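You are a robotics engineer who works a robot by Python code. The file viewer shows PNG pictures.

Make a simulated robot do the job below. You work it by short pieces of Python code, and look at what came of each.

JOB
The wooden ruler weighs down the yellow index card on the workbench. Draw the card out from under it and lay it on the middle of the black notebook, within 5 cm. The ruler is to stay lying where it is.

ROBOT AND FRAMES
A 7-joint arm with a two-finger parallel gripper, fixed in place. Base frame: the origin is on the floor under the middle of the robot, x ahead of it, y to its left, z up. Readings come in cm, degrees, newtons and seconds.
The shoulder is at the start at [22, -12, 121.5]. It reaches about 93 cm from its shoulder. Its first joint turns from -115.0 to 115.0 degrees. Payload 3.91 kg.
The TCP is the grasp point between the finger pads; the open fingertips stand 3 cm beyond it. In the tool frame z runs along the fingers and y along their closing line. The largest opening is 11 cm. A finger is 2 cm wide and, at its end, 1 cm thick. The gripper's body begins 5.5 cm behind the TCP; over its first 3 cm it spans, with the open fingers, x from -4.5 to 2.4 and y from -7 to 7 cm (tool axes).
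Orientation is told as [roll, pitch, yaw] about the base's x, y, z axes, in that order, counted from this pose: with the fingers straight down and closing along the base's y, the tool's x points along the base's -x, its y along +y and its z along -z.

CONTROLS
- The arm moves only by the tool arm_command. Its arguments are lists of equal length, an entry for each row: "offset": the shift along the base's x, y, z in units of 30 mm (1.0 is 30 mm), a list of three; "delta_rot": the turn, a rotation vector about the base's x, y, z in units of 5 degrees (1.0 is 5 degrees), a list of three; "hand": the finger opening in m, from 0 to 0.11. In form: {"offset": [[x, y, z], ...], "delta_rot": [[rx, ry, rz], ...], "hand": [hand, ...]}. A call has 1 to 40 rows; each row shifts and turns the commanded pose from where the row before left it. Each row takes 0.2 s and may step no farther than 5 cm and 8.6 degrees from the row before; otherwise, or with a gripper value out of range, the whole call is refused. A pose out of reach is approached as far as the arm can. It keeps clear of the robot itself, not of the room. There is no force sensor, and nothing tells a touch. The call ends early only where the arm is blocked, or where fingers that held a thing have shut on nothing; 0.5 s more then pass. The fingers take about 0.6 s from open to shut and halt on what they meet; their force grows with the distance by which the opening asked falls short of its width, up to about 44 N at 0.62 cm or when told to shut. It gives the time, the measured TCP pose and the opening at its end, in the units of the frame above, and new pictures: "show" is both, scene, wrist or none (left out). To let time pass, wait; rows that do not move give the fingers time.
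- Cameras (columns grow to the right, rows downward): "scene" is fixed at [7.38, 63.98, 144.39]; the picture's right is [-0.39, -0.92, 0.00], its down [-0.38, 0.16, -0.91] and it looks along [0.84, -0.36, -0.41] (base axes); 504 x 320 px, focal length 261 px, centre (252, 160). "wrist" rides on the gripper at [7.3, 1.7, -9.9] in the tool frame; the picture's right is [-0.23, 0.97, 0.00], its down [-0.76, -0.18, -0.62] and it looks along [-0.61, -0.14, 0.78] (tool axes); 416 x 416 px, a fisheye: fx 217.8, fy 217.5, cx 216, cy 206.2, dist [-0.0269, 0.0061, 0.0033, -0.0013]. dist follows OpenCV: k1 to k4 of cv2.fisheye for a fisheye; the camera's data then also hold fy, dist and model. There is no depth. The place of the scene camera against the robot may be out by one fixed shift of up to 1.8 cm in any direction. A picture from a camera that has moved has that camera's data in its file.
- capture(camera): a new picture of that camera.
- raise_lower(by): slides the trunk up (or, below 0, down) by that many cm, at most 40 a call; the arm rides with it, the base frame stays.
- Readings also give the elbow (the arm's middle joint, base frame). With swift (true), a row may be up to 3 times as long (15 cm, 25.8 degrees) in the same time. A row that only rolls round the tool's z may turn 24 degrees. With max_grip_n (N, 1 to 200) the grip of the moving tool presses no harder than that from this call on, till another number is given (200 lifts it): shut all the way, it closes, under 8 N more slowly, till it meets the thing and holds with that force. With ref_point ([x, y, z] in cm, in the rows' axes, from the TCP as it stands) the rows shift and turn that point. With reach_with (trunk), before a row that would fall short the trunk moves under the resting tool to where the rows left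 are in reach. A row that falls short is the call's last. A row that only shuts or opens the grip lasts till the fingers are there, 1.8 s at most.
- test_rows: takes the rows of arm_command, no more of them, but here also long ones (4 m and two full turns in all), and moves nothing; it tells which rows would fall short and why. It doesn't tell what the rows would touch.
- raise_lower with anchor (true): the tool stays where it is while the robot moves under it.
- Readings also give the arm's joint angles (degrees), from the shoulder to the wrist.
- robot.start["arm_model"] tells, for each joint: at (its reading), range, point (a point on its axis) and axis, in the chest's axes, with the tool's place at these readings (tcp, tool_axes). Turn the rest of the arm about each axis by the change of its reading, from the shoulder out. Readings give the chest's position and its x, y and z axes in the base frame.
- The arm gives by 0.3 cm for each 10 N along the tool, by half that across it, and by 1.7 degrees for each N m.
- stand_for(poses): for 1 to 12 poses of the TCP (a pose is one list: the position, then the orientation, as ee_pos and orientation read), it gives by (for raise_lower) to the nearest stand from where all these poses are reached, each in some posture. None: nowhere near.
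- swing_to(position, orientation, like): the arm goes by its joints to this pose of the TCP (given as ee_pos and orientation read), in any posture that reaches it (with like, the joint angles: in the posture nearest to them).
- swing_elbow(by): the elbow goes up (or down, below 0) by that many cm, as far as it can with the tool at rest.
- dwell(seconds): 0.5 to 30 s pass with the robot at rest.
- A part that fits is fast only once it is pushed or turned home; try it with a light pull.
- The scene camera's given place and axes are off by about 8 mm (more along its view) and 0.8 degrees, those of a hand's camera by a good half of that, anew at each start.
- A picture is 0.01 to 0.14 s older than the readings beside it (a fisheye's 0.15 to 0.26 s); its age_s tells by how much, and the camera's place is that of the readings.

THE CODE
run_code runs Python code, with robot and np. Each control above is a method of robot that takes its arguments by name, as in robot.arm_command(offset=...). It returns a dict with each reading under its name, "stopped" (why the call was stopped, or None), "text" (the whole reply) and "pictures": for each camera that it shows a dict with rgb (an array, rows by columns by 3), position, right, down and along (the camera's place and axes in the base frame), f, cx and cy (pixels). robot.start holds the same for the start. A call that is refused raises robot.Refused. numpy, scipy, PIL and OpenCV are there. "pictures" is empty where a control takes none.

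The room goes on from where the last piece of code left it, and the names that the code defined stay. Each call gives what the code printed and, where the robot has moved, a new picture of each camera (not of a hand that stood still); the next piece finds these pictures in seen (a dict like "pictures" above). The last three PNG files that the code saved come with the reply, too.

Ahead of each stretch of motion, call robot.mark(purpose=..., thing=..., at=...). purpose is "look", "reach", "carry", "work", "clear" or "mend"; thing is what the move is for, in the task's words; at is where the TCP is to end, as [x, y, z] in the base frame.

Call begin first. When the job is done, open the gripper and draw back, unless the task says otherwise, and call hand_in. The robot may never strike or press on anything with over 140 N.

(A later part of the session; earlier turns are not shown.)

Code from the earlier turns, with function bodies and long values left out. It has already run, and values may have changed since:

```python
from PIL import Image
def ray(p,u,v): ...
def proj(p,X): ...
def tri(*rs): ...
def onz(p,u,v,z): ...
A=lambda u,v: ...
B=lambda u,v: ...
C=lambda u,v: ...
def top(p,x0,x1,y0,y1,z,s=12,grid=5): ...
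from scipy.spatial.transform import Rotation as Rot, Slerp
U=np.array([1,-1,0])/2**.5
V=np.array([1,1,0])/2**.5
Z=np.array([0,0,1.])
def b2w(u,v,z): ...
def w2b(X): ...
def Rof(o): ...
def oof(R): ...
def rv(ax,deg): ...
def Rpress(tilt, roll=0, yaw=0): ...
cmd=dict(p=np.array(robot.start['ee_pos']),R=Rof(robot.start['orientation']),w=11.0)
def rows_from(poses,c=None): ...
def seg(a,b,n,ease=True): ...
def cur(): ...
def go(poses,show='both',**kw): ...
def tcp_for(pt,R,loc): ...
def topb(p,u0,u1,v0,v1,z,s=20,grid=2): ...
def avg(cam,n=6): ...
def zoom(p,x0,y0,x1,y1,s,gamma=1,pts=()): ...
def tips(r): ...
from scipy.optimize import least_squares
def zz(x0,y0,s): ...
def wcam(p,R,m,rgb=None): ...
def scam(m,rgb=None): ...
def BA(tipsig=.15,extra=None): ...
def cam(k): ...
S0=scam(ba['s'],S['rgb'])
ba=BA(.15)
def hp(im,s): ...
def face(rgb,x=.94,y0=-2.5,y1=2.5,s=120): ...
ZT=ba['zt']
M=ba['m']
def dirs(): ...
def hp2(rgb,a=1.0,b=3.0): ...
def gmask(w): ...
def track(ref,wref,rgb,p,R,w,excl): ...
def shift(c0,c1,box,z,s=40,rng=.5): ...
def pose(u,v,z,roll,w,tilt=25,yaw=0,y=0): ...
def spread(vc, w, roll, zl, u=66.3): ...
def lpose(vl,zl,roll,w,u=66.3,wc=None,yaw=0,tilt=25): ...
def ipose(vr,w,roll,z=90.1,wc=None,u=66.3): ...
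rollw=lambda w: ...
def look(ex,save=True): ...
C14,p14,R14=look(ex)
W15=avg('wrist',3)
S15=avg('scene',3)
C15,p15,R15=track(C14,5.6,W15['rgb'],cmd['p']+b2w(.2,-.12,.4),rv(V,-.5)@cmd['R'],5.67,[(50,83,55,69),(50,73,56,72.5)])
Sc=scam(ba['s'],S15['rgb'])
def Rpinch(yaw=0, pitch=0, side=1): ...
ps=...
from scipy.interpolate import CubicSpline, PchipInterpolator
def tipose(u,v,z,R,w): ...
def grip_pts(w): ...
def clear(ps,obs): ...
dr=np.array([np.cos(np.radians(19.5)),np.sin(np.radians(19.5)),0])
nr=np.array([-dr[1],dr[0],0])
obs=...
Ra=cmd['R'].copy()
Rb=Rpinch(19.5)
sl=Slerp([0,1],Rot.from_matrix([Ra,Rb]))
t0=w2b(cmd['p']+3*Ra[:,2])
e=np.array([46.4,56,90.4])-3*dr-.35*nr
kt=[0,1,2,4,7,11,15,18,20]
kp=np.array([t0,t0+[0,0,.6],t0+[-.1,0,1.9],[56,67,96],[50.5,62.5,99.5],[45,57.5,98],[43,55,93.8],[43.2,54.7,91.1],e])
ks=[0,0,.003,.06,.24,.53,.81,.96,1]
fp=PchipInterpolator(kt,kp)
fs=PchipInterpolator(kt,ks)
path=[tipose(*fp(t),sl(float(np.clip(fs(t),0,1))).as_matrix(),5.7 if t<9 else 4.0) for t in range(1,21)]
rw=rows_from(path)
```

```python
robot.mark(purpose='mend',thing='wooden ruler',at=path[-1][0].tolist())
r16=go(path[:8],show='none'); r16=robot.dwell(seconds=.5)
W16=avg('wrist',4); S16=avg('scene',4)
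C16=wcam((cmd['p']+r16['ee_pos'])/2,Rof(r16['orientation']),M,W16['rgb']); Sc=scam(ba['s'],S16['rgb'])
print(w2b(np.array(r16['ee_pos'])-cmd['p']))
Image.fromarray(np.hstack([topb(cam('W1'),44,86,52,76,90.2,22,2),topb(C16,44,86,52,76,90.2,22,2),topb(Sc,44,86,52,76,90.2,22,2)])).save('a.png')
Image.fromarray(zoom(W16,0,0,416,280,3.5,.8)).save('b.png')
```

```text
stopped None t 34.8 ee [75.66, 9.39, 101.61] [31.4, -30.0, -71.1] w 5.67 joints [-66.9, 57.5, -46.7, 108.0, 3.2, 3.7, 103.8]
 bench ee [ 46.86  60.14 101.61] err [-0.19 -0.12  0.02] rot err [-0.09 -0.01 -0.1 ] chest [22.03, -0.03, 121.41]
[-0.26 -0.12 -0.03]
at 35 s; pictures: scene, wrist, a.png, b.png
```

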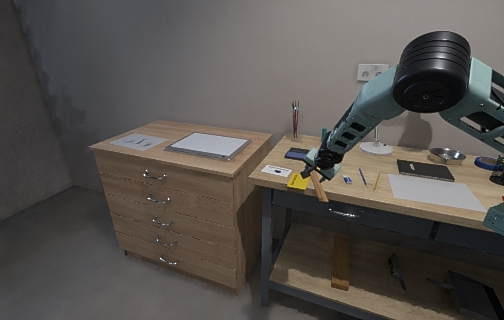

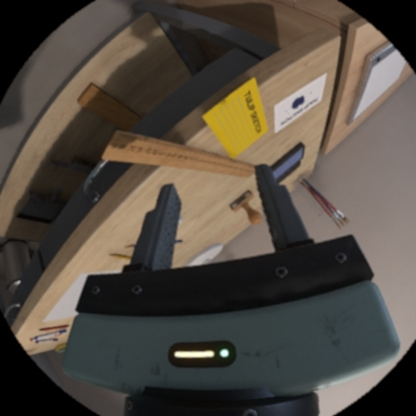

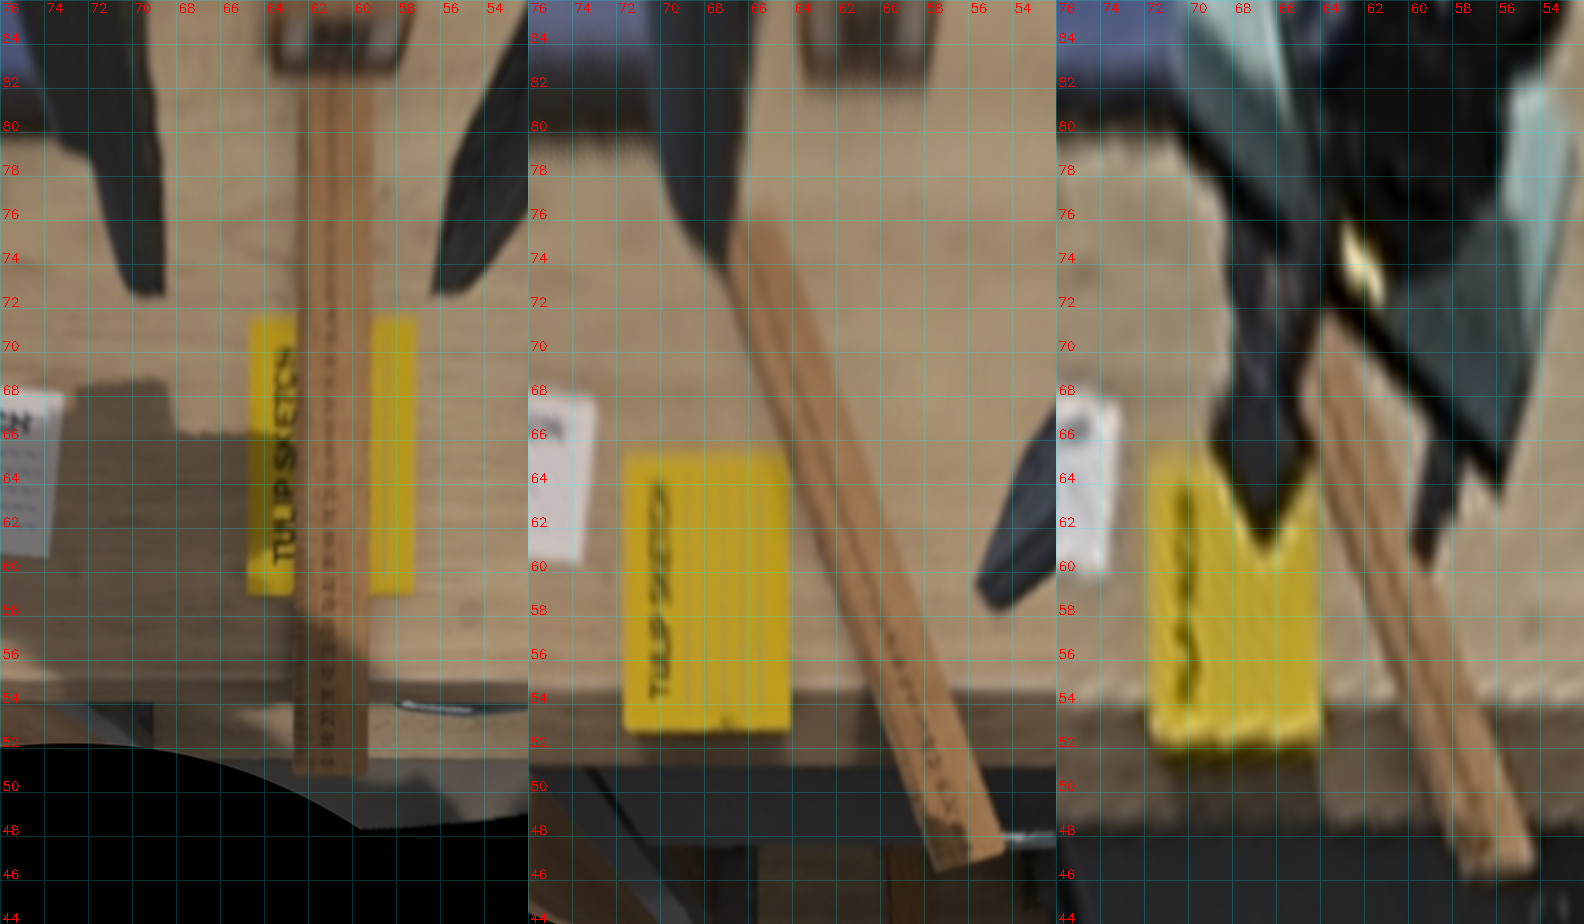

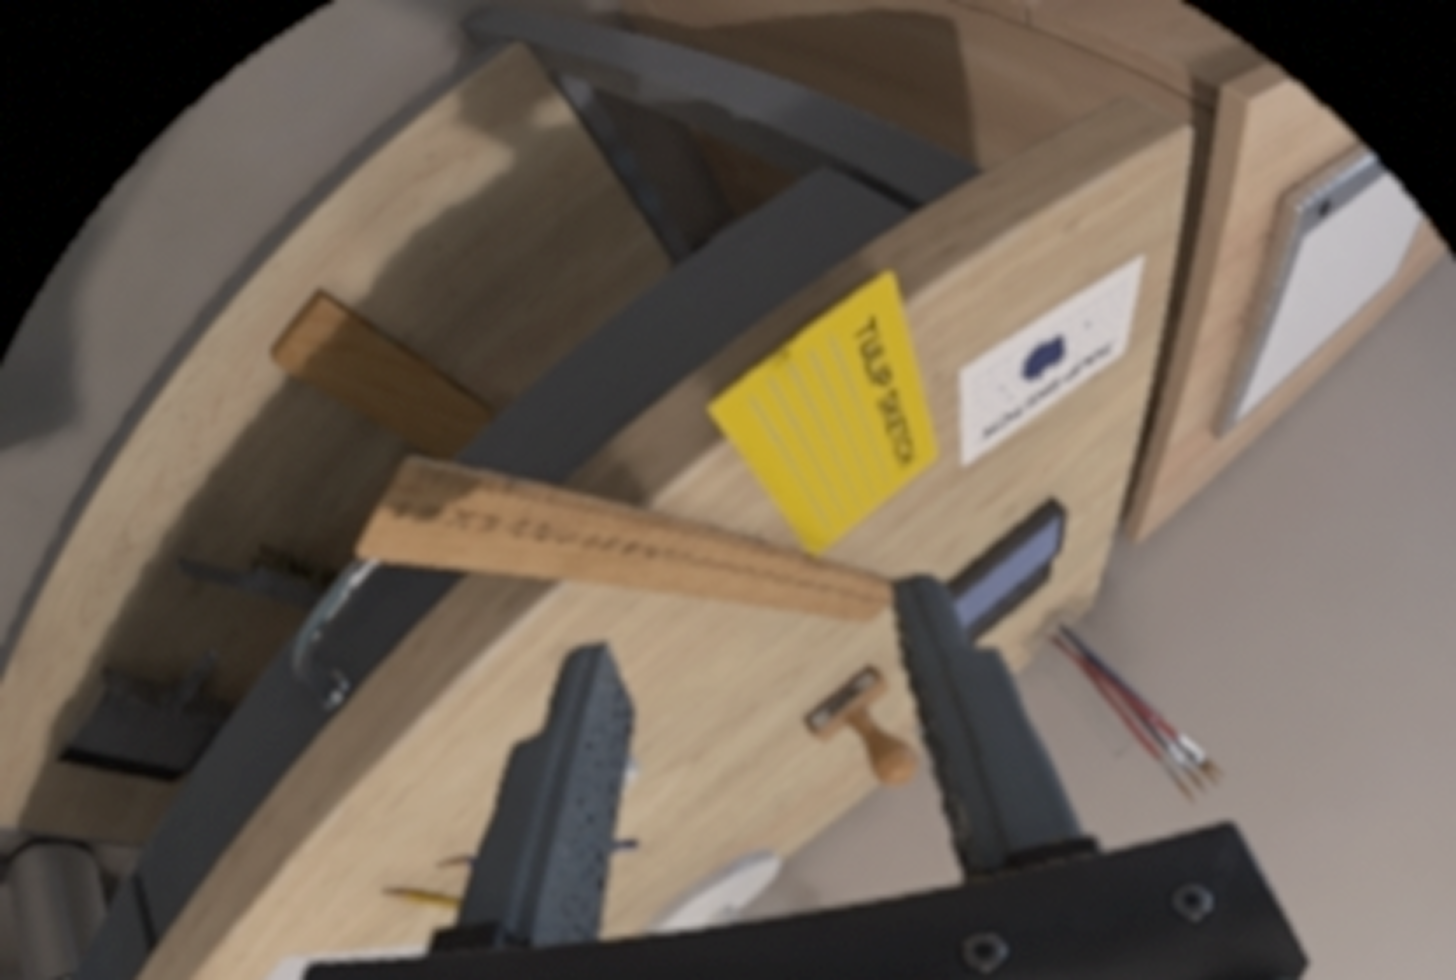

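```python
rest=path[8:]
print(robot.test_rows(**rows_from(rest+[(b2w(47.5,56,90.4),Rpinch(20),3),(b2w(51,61,90.4),Rpinch(0),3),(b2w(46,68,90.2),Rpinch(0),3),(b2w(51.6,68,90.2),Rpinch(0),3)]))['text'])
r17=go(rest,show='none'); r17=robot.dwell(seconds=.5)
W17=avg('wrist',4)
C17=wcam((cmd['p']+r17['ee_pos'])/2,Rof(r17['orientation']),M,W17['rgb'])
pts=[(46.35,57.5,90.2),(47.45,54.3,90.2),(76.8,64.7,90.2),(52.9,64.1,90),(52.9,71.7,90),(55,60,ZT),(55,75,ZT),(55,50,ZT)]
Image.fromarray(zoom(C17,110,20,310,260,5,.8,proj(C17,np.array([b2w(*q) for q in pts])))).save('b.png')
print(r17['text'])
```

```text
every row is in reach
stopped None t 39.2 ee [66.64, 9.11, 90.26] [90.0, -0.1, -115.4] w 4.07 joints [-84.6, 92.8, -38.2, 103.9, 104.6, -48.9, 94.1]
 bench ee [40.68 53.56 90.26] err [-0.18 -0.1  -0.14] rot err [-0.09 -0.03  0.1 ] chest [22.0, -0.01, 121.43]
clock: 39.7
ee_pos: [66.59, 9.15, 90.26]
orientation: [90.0, -0.2, -115.4]
width: 4.07
joint angles: [-84.7, 92.8, -38.2, 104.0, 104.6, -48.8, 94.1]
elbow: [27.76, 25.47, 116.78]
trunk travel left (down, up): [-79.0, 20.0]
chest position: [22.0, -0.01, 121.43]
chest axes: [[1.0, 0.0, -0.0007], [0.0, 1.0, -0.0002], [0.0007, 0.0002, 1.0]]
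at 40 s; pictures: scene, wrist, b.png
```

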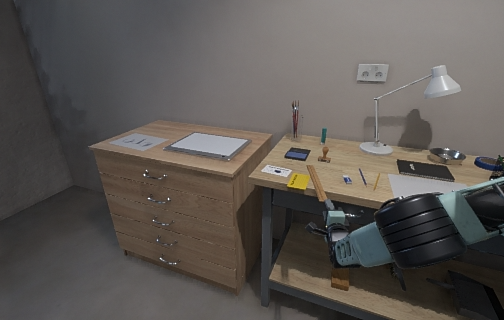

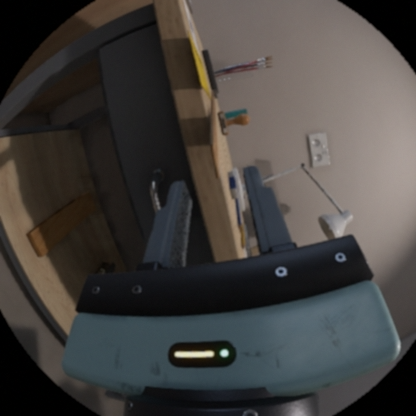

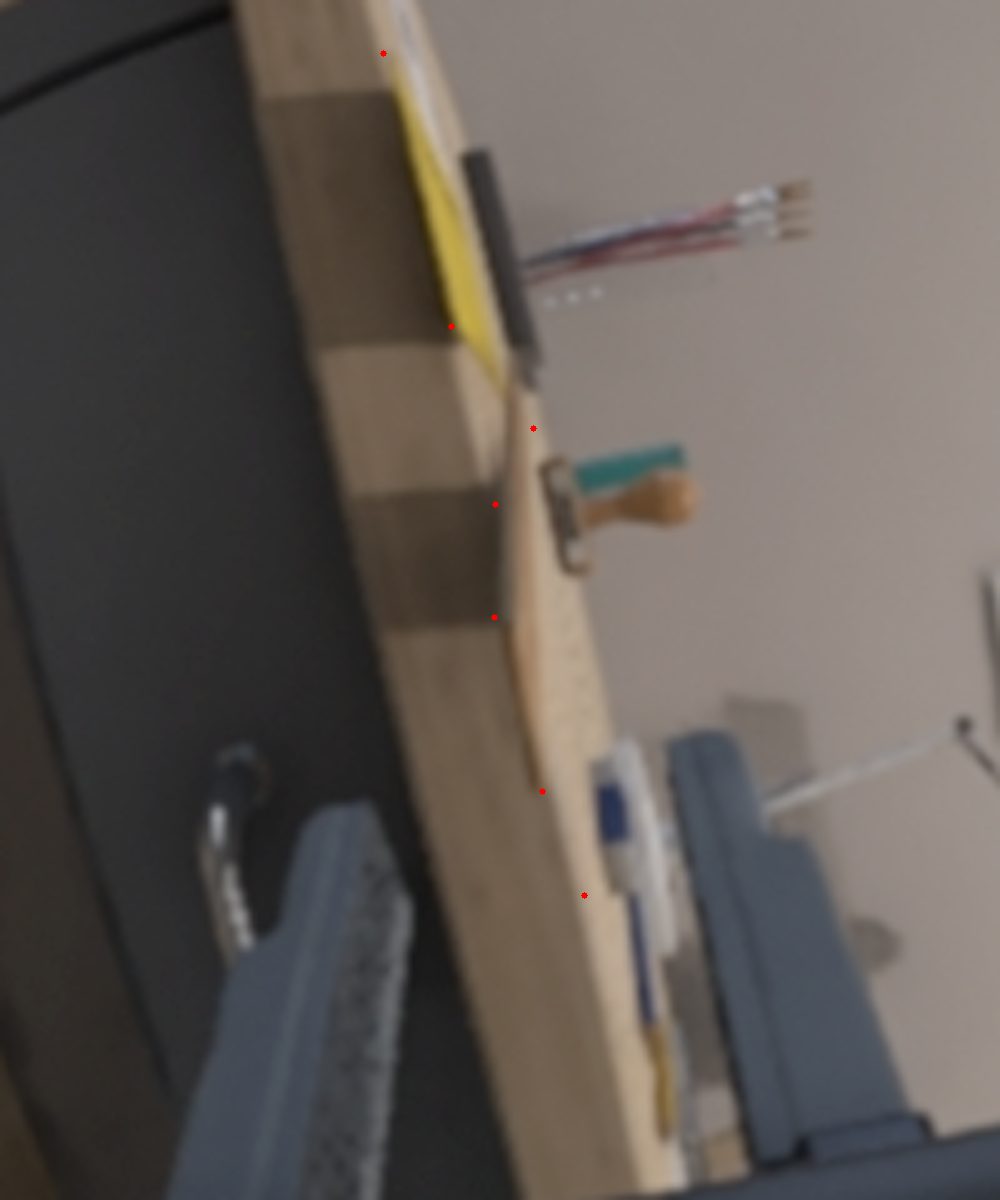

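```python
E0=np.array([46.9,55.9,90.4])
g=tipose(*(E0+2.9*dr-.1*nr),Rpinch(19.5),4.0)
robot.mark(purpose='mend',thing='wooden ruler',at=g[0].tolist())
ps=seg(cur(),(g[0],g[1],2.0),6)
ps=[(p,R,w) for (p,R,_),w in zip(ps,[4,3.5,3,2.5,2,2])]+[(g[0],g[1],0.0)]
r18=go(ps,show='none',max_grip_n=25); r18=robot.dwell(seconds=.5); print(r18['text'])
W18=avg('wrist',3); S18=avg('scene',3)
Image.fromarray(zoom(W18,110,20,310,260,5,.8)).save('b.png')
Image.fromarray(np.hstack([topb(S0,44,86,52,76,90.2,22,2),topb(Sc,44,86,52,76,90.2,22,2),topb(scam(ba['s'],S18['rgb']),44,86,52,76,90.2,22,2)])).save('a.png')
```

```text
stopped None t 42.9 ee [72.49, 6.46, 90.4] [89.7, -0.1, -115.5] w 0.24 joints [-78.4, 95.6, -43.0, 100.0, 99.6, -44.6, 96.0]
 bench ee [46.69 55.83 90.4 ] err [-0.15  0.05  0.  ] rot err [-0.19  0.25 -0.  ] chest [22.01, -0.01, 121.49]
clock: 43.5
ee_pos: [72.49, 6.46, 90.42]
orientation: [89.7, -0.1, -115.5]
width: 0.24
joint angles: [-78.4, 95.6, -43.0, 100.0, 99.6, -44.6, 96.0]
elbow: [32.11, 24.53, 114.89]
trunk travel left (down, up): [-79.0, 20.0]
chest position: [22.01, -0.01, 121.49]
chest axes: [[1.0, 0.0, -0.0008], [0.0, 1.0, -0.0001], [0.0008, 0.0001, 1.0]]
at 44 s; pictures: scene, wrist, b.png, a.png
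```

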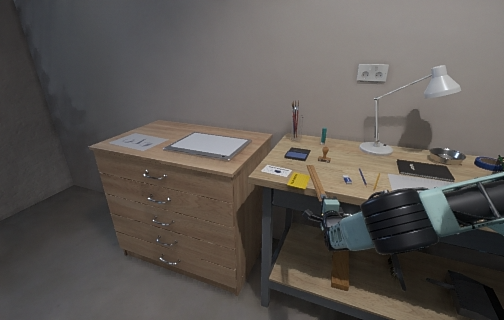

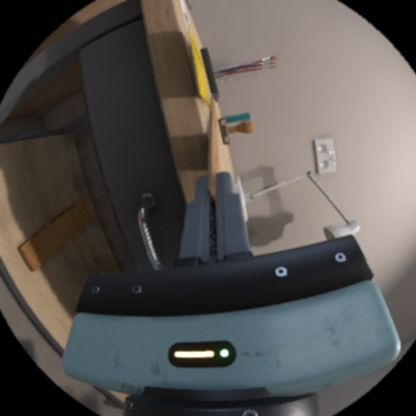

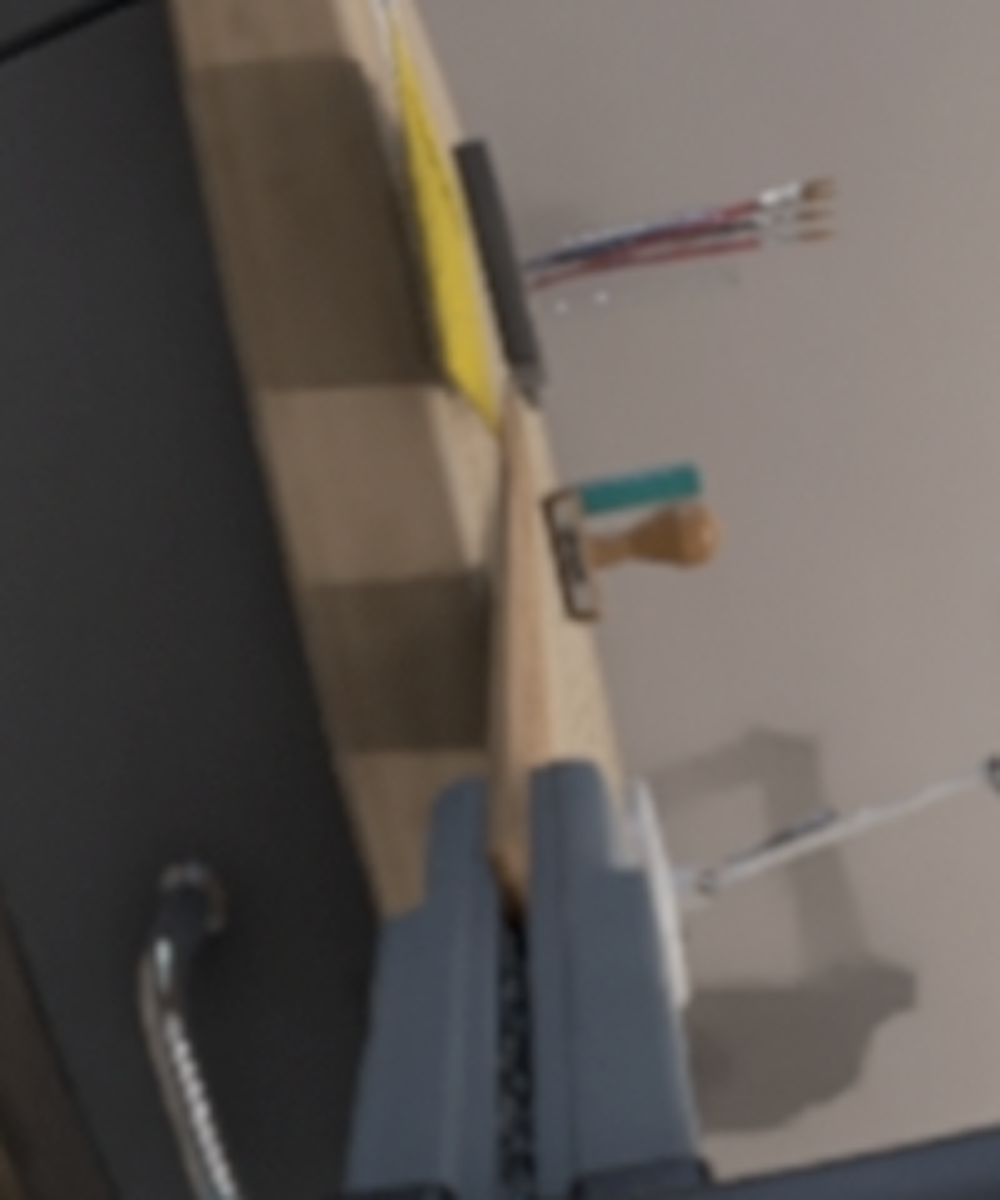

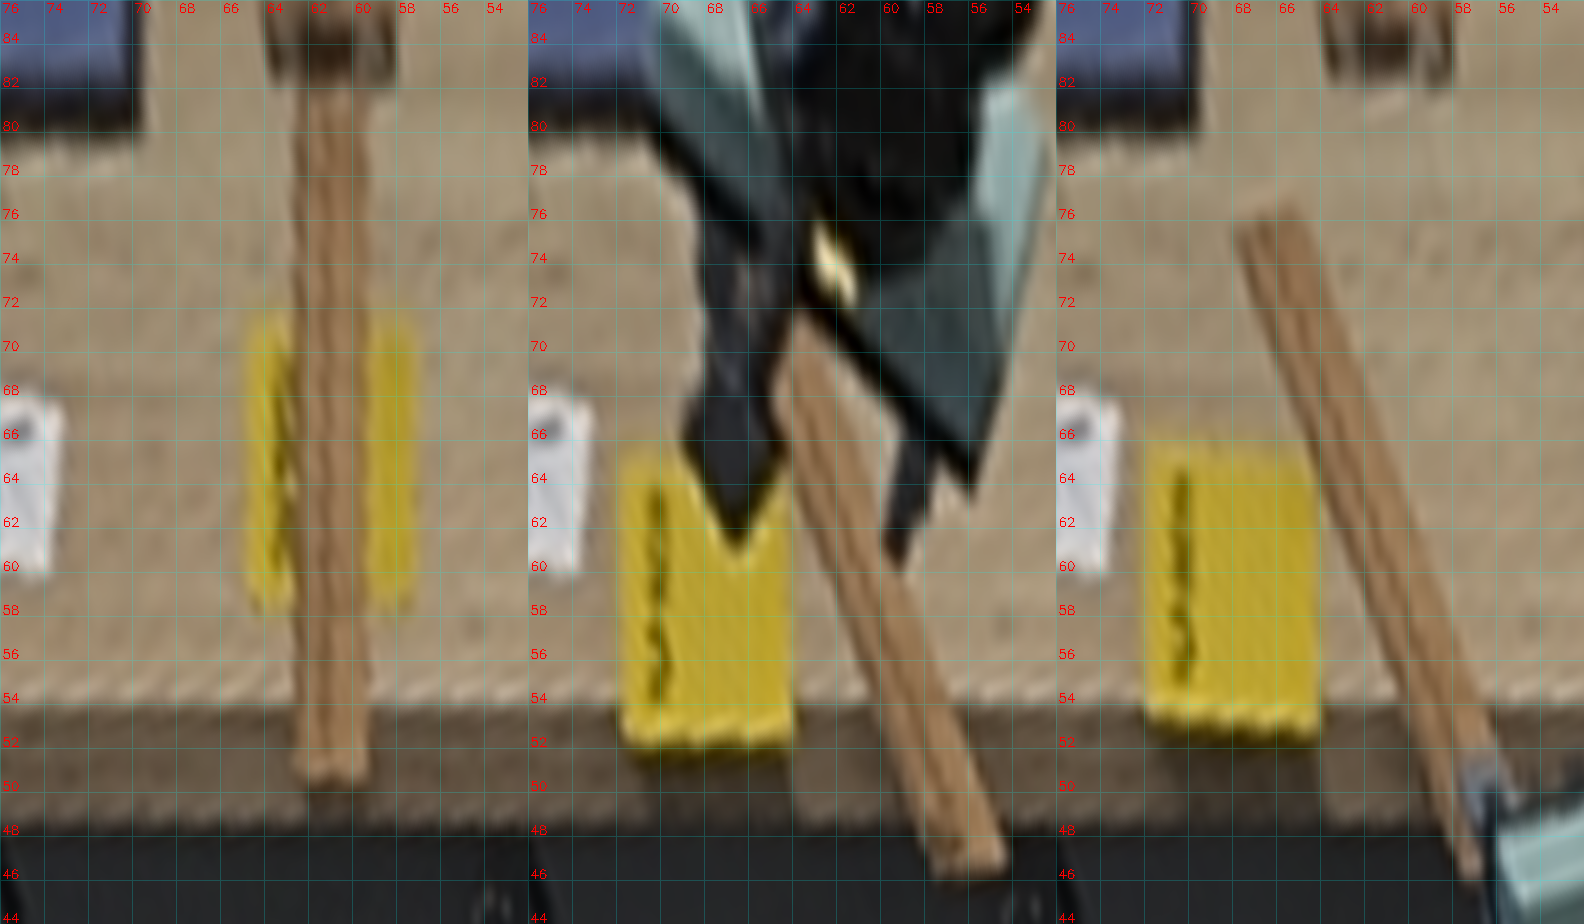

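```python
def rpose(E,yaw,pitch,w):
    d=np.array([np.cos(np.radians(yaw)),np.sin(np.radians(yaw)),0]); n=np.array([-d[1],d[0],0])
    return tipose(*(np.array(E)+2.9*d-.1*n),Rpinch(yaw,pitch),w)
up=rpose(E0+[0,0,.6],18.5,-1,0)
robot.mark(purpose='mend',thing='wooden ruler',at=up[0].tolist())
r19=go(seg(cur(),up,4),show='none'); r19=robot.dwell(seconds=.5)
W19=avg('wrist',3); S19=avg('scene',3)
Image.fromarray(zoom(W19,110,0,310,240,5,.8)).save('b.png')
Image.fromarray(np.hstack([topb(S0,44,86,52,76,90.2,22,2),topb(Sc,44,86,52,76,90.2,22,2),topb(scam(ba['s'],S19['rgb']),44,86,52,76,90.2,22,2)])).save('a.png')
```

```text
stopped None t 44.7 ee [72.4, 6.46, 90.76] [90.7, -0.3, -116.5] w 0.24 joints [-78.1, 95.0, -42.7, 99.8, 101.1, -45.8, 94.3]
 bench ee [46.63 55.76 90.76] err [-0.21 -0.01 -0.19] rot err [-0.38  0.19 -0.  ] chest [22.01, -0.01, 121.49]
at 45 s; pictures: scene, wrist, b.png, a.png
```

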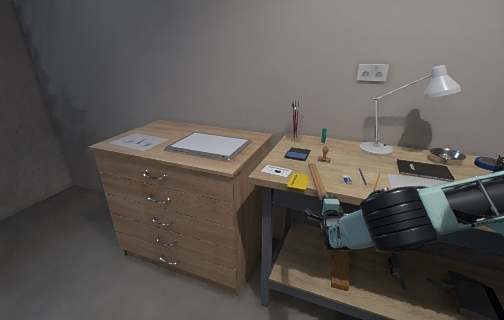

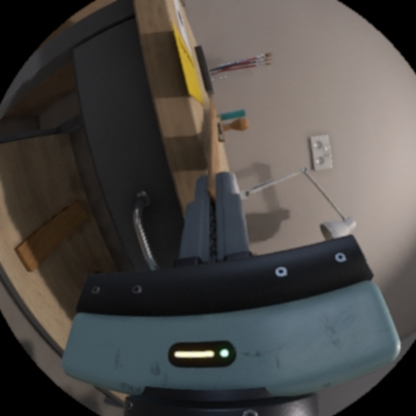

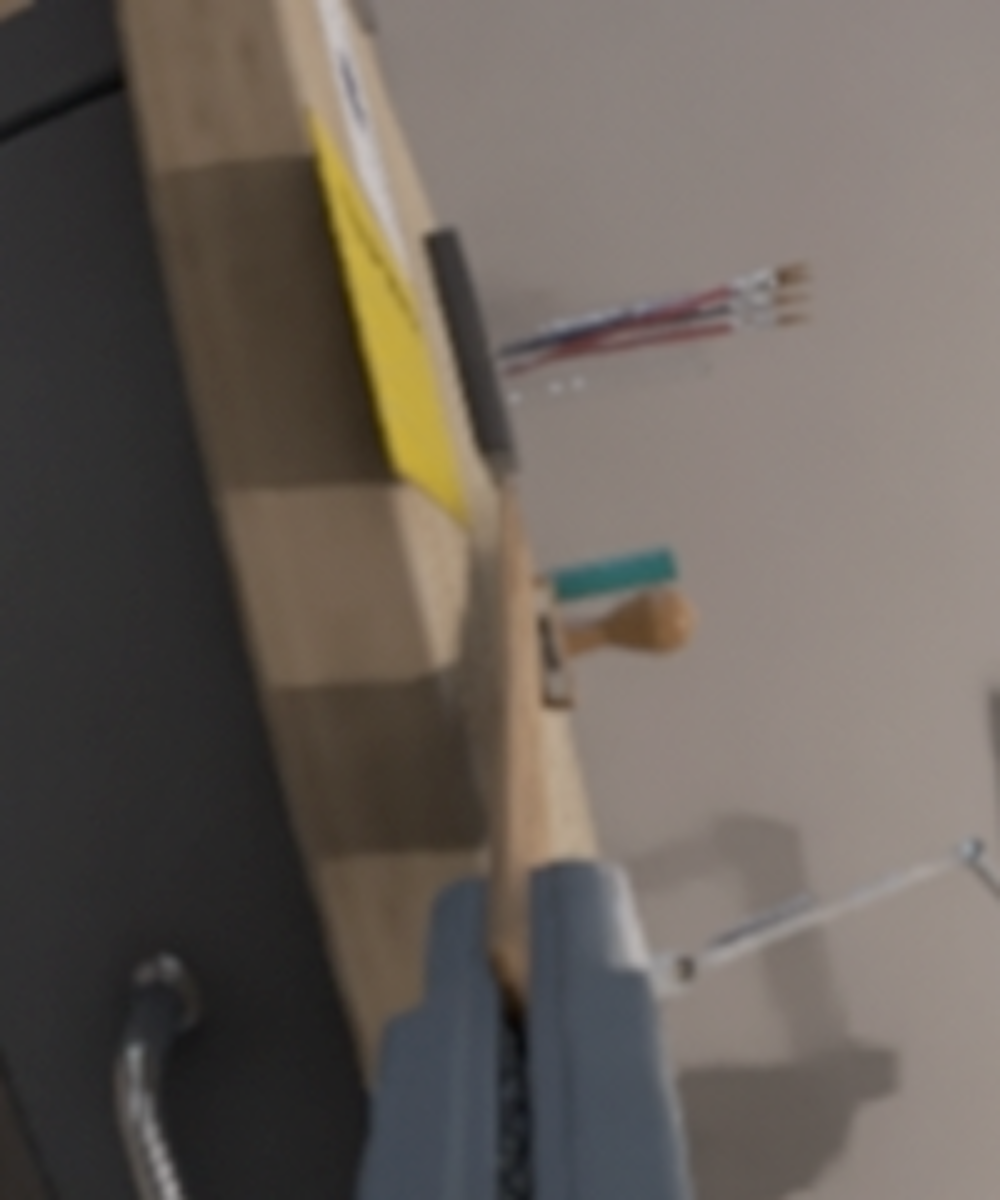

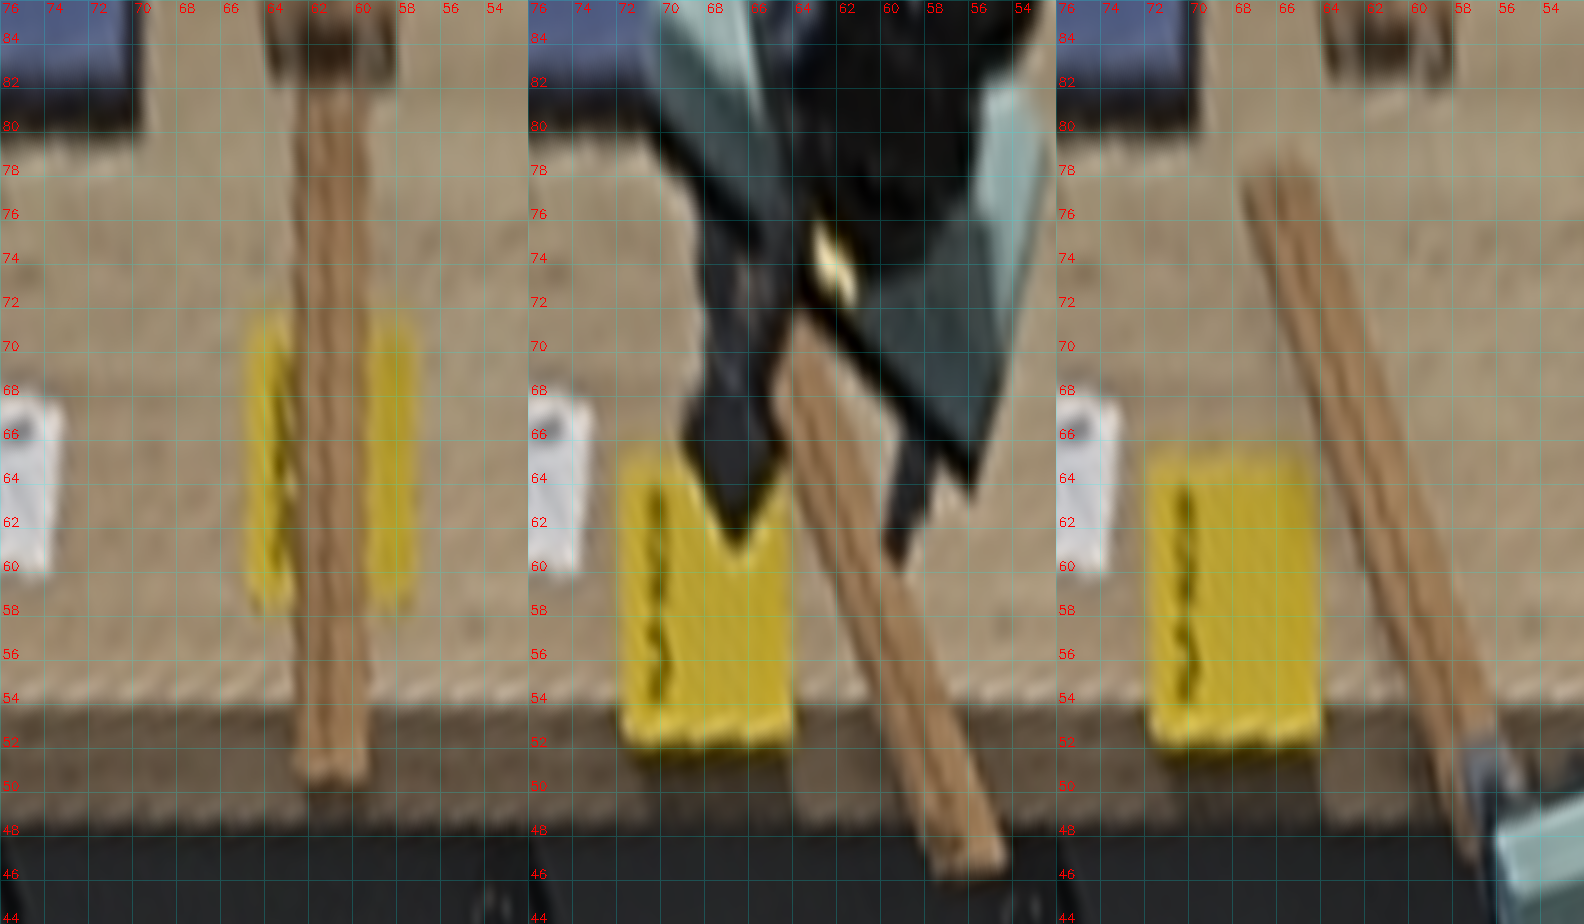

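```python
E1=np.array([50.75,61.03,90.25])
ps=[]
for i in range(1,11):
    t=min(i/8,1); s=t*t*(3-2*t); d=np.clip((i-6)/4,0,1); d=d*d*(3-2*d)
    E=E0+(E1-E0)*s; E[2]=91.0+(E1[2]-91.0)*d
    ps.append(rpose(E,18.5+(-.4-18.5)*s,-1*(1-d),0))
robot.mark(purpose='mend',thing='wooden ruler',at=ps[-1][0].tolist())
r20=go(ps,show='none'); r20=robot.dwell(seconds=.5)
W20=avg('wrist',3); S20=avg('scene',3)
C20=wcam((cmd['p']+r20['ee_pos'])/2,Rof(r20['orientation']),M,W20['rgb'])
pts=[(50.75,62.7,90.0),(81.8,62.45,90.0),(81.8,59.15,90.2),(52.9,64.1,90),(52.9,71.7,90),(55,63.5,ZT),(55,75,ZT)]
Image.fromarray(zoom(C20,110,0,310,240,5,.8,proj(C20,np.array([b2w(*q) for q in pts])))).save('b.png')
Image.fromarray(np.hstack([topb(S0,44,86,52,76,90.2,22,2),topb(scam(ba['s'],S20['rgb']),44,86,52,76,90.2,22,2)])).save('a.png')
```

```text
stopped None t 47.4 ee [78.76, 7.44, 90.21] [90.0, -0.3, -135.2] w 0.24 joints [-60.6, 93.1, -35.2, 72.6, 118.9, -62.8, 63.3]
 bench ee [50.43 60.95 90.21] err [-0.22  0.02 -0.04] rot err [-0.3  0.   0.2] chest [22.03, -0.01, 121.49]
at 48 s; pictures: scene, wrist, b.png, a.png
```

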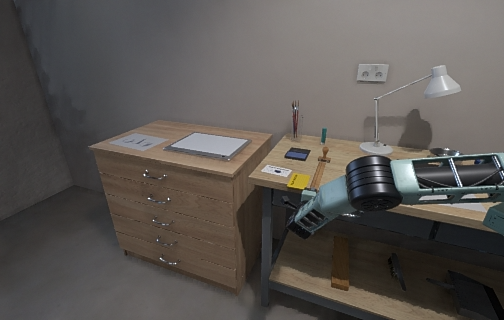

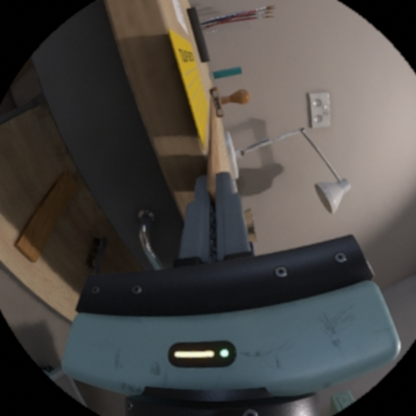

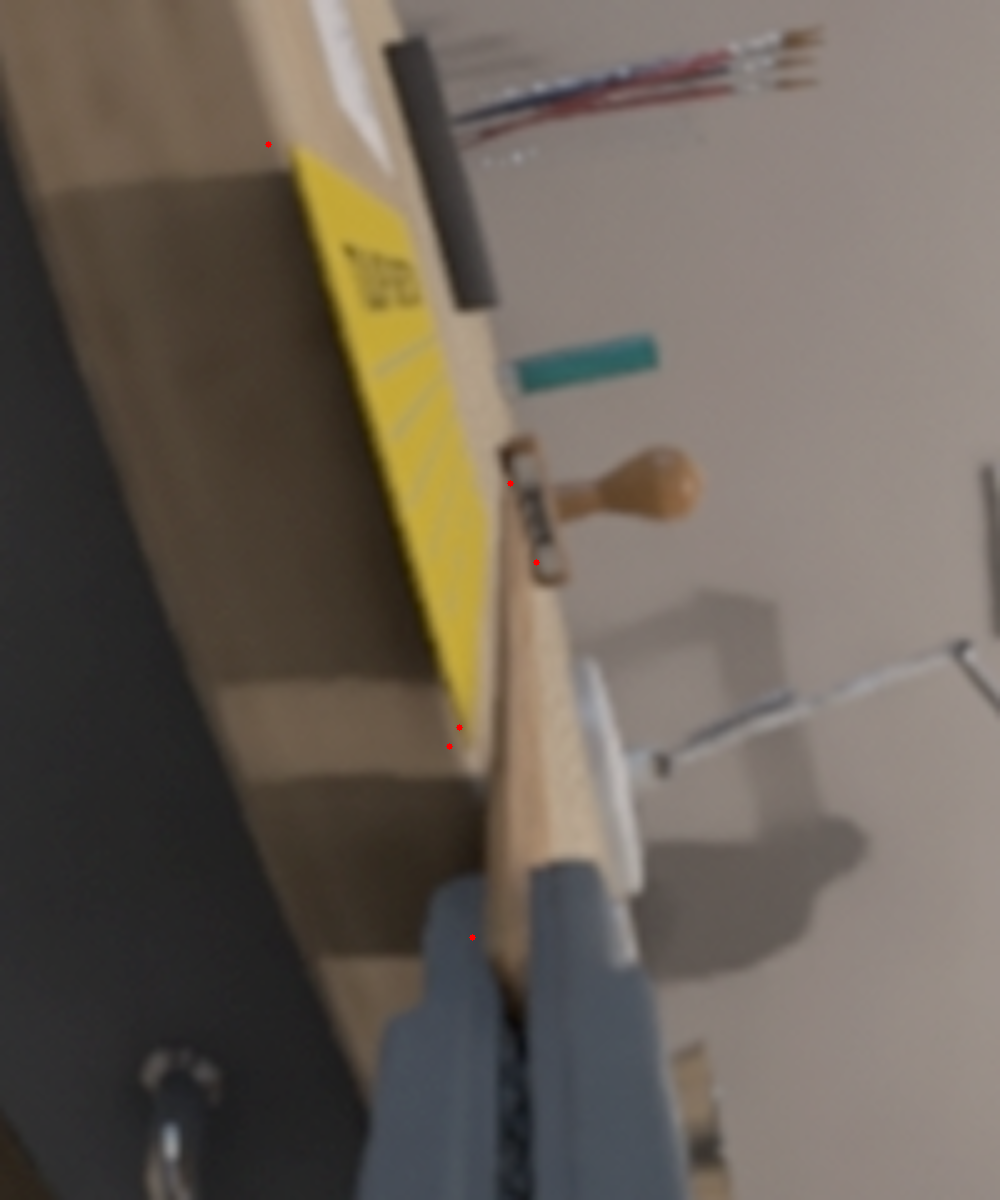

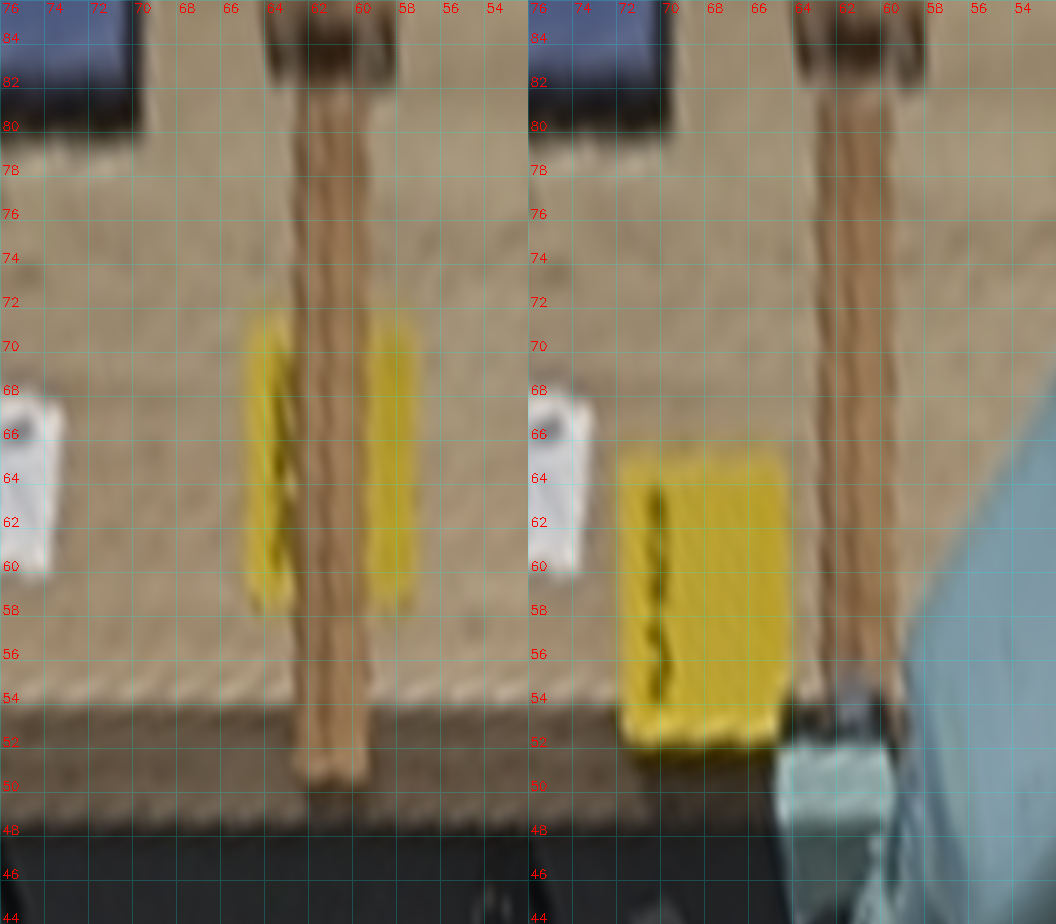

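```python
a=(cmd['p'].copy(),cmd['R'].copy(),3.0)
robot.mark(purpose='clear',thing='wooden ruler',at=a[0].tolist())
go([a],show='none')
b=tipose(53.8,67.9,90.25,Rpinch(0),3.0)
robot.mark(purpose='reach',thing='yellow index card',at=b[0].tolist())
r21=go(seg(a,b,6),show='none'); r21=robot.dwell(seconds=.5)
W21=avg('wrist',3); S21=avg('scene',3)
C21=wcam((cmd['p']+r21['ee_pos'])/2,Rof(r21['orientation']),M,W21['rgb'])
Image.fromarray(zoom(C21,110,20,310,260,5,.8,proj(C21,np.array([b2w(*q) for q in pts])))).save('b.png')
Image.fromarray(np.hstack([topb(S0,44,86,52,76,90.2,22,2),topb(scam(ba['s'],S21['rgb']),44,86,52,76,90.2,22,2)])).save('a.png')
```

```text
stopped None t 48.7 ee [78.72, 7.39, 90.23] [90.0, 0.2, -135.2] w 3.02 joints [-60.7, 92.9, -35.2, 72.9, 118.9, -62.5, 63.8]
 bench ee [50.44 60.89 90.23] err [-0.21 -0.04 -0.02] rot err [ 0.2 -0.   0.2] chest [22.03, -0.01, 121.49]
stopped None t 50.3 ee [83.76, 12.04, 90.01] [89.9, 0.2, -135.3] w 3.02 joints [-53.8, 98.3, -34.5, 49.7, 121.7, -70.1, 49.7]
 bench ee [50.71 67.74 90.01] err [-0.09 -0.16 -0.24] rot err [ 0.2  0.1 -0.3] chest [22.04, -0.01, 121.4]
at 51 s; pictures: scene, wrist, b.png, a.png
```

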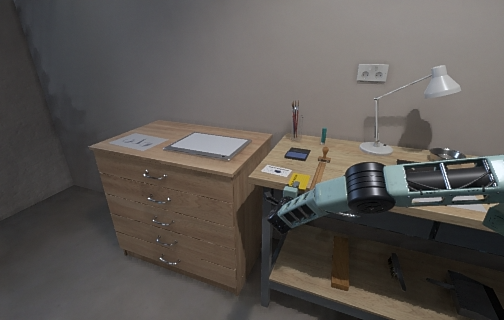

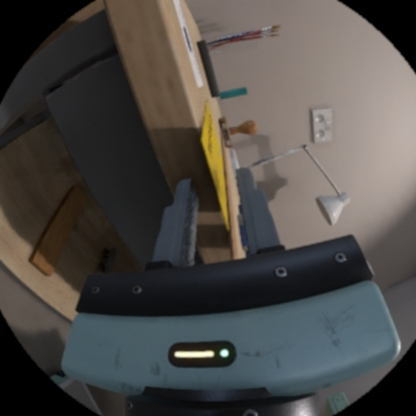

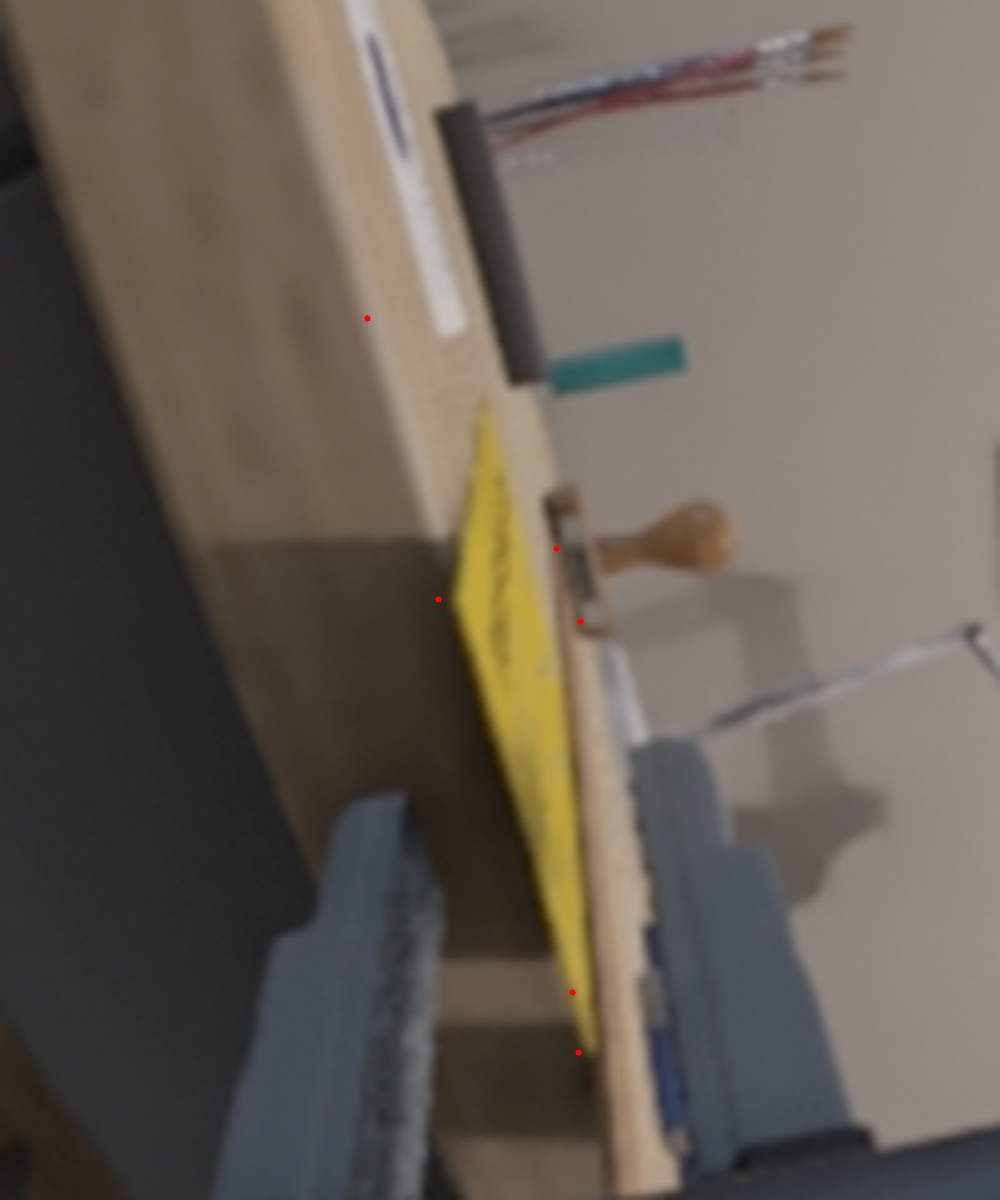

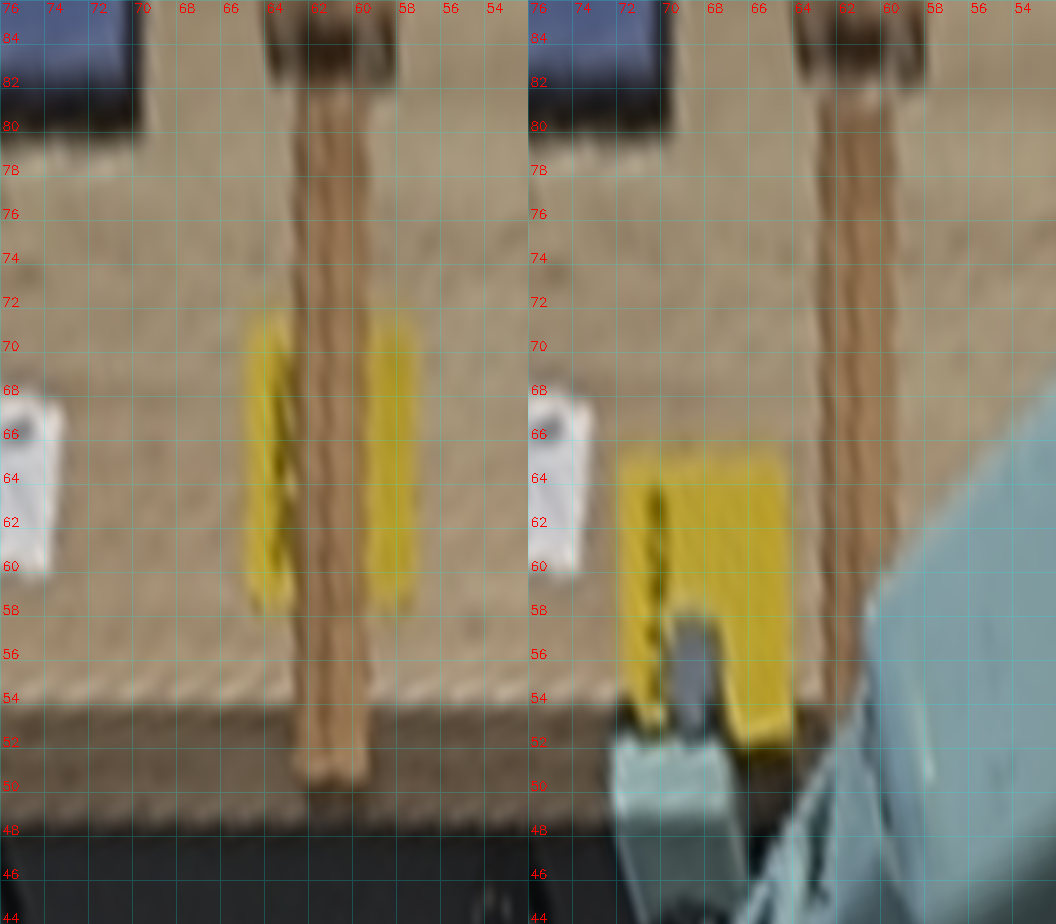

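```python
z21=zz(110,20,5); z20=zz(110,0,5)
ct=wcam(np.zeros(3),np.eye(3),M)
o=least_squares(lambda q:np.r_[proj(ct,q+[3.81,0,0])-z21(452,603),proj(ct,q-[3.81,0,0])-z21(594,1062),proj(ct,q+[3.81,0,12.7])-z21(485,397)],np.array([0,0,2.]))
print('card edge in tool',o.x,o.fun)
for a,b in [(z20(291,143),z21(452,603)),(z20(470,752),z21(594,1062))]:
    q=tri(ray(C20,*a),ray(C21,*b)); print(w2b(q[0]),q[1])
print('lamp',[w2b(tri(ray(C21,*a),ray(S0,*b))[0]) for a,b in [((331,207),(443,86)),((304,147),(376,99))]])
```

```text
card edge in tool [0.14 0.07 1.8 ] [ 0.2  -0.73 -0.73  0.43  0.66  0.86]
[52.87 71.62 90.2 ] [0.04, 0.04]
[52.65 64.07 90.25] [0.02, 0.02]
lamp [array([103.09,  15.32, 126.27]), array([110.65,  40.7 , 116.96])]
at 51 s; pictures: none, as the robot has not moved
```

```python
g=tipose(54.35,67.95,90.4,Rpinch(0),1.6)
robot.mark(purpose='reach',thing='yellow index card',at=g[0].tolist())
ps=seg(cur(),g,3,False)+[(g[0],g[1],0.0)]
r22=go(ps,show='none',max_grip_n=25)
up=tipose(54.0,67.8,93.0,Rpinch(0),0)
robot.mark(purpose='carry',thing='yellow index card',at=up[0].tolist())
r23=go(seg(cur(),up,4),show='none')
W23=avg('wrist',3); S23=avg('scene',3)
Image.fromarray(zoom(W23,110,20,310,260,5,.8)).save('b.png')
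Image.fromarray(zoom(S23,250,135,370,235,8,.8)).save('a.png')
```

```text
stopped None t 52.4 ee [84.15, 11.85, 90.32] [89.7, 0.0, -135.2] w 0.16 joints [-53.4, 98.0, -34.5, 49.9, 121.3, -69.6, 49.5]
 bench ee [51.12 67.88 90.32] err [-0.23 -0.07 -0.08] rot err [ 0.   0.3 -0.2] chest [22.04, -0.01, 121.4]
stopped None t 53.7 ee [83.82, 11.91, 92.86] [89.8, -0.1, -135.1] w 0.15 joints [-55.1, 93.9, -34.6, 55.6, 120.2, -68.2, 50.4]
 bench ee [50.85 67.69 92.86] err [-0.15 -0.11 -0.14] rot err [-0.1  0.2 -0.1] chest [22.04, -0.01, 121.4]
at 54 s; pictures: scene, wrist, b.png, a.png
```

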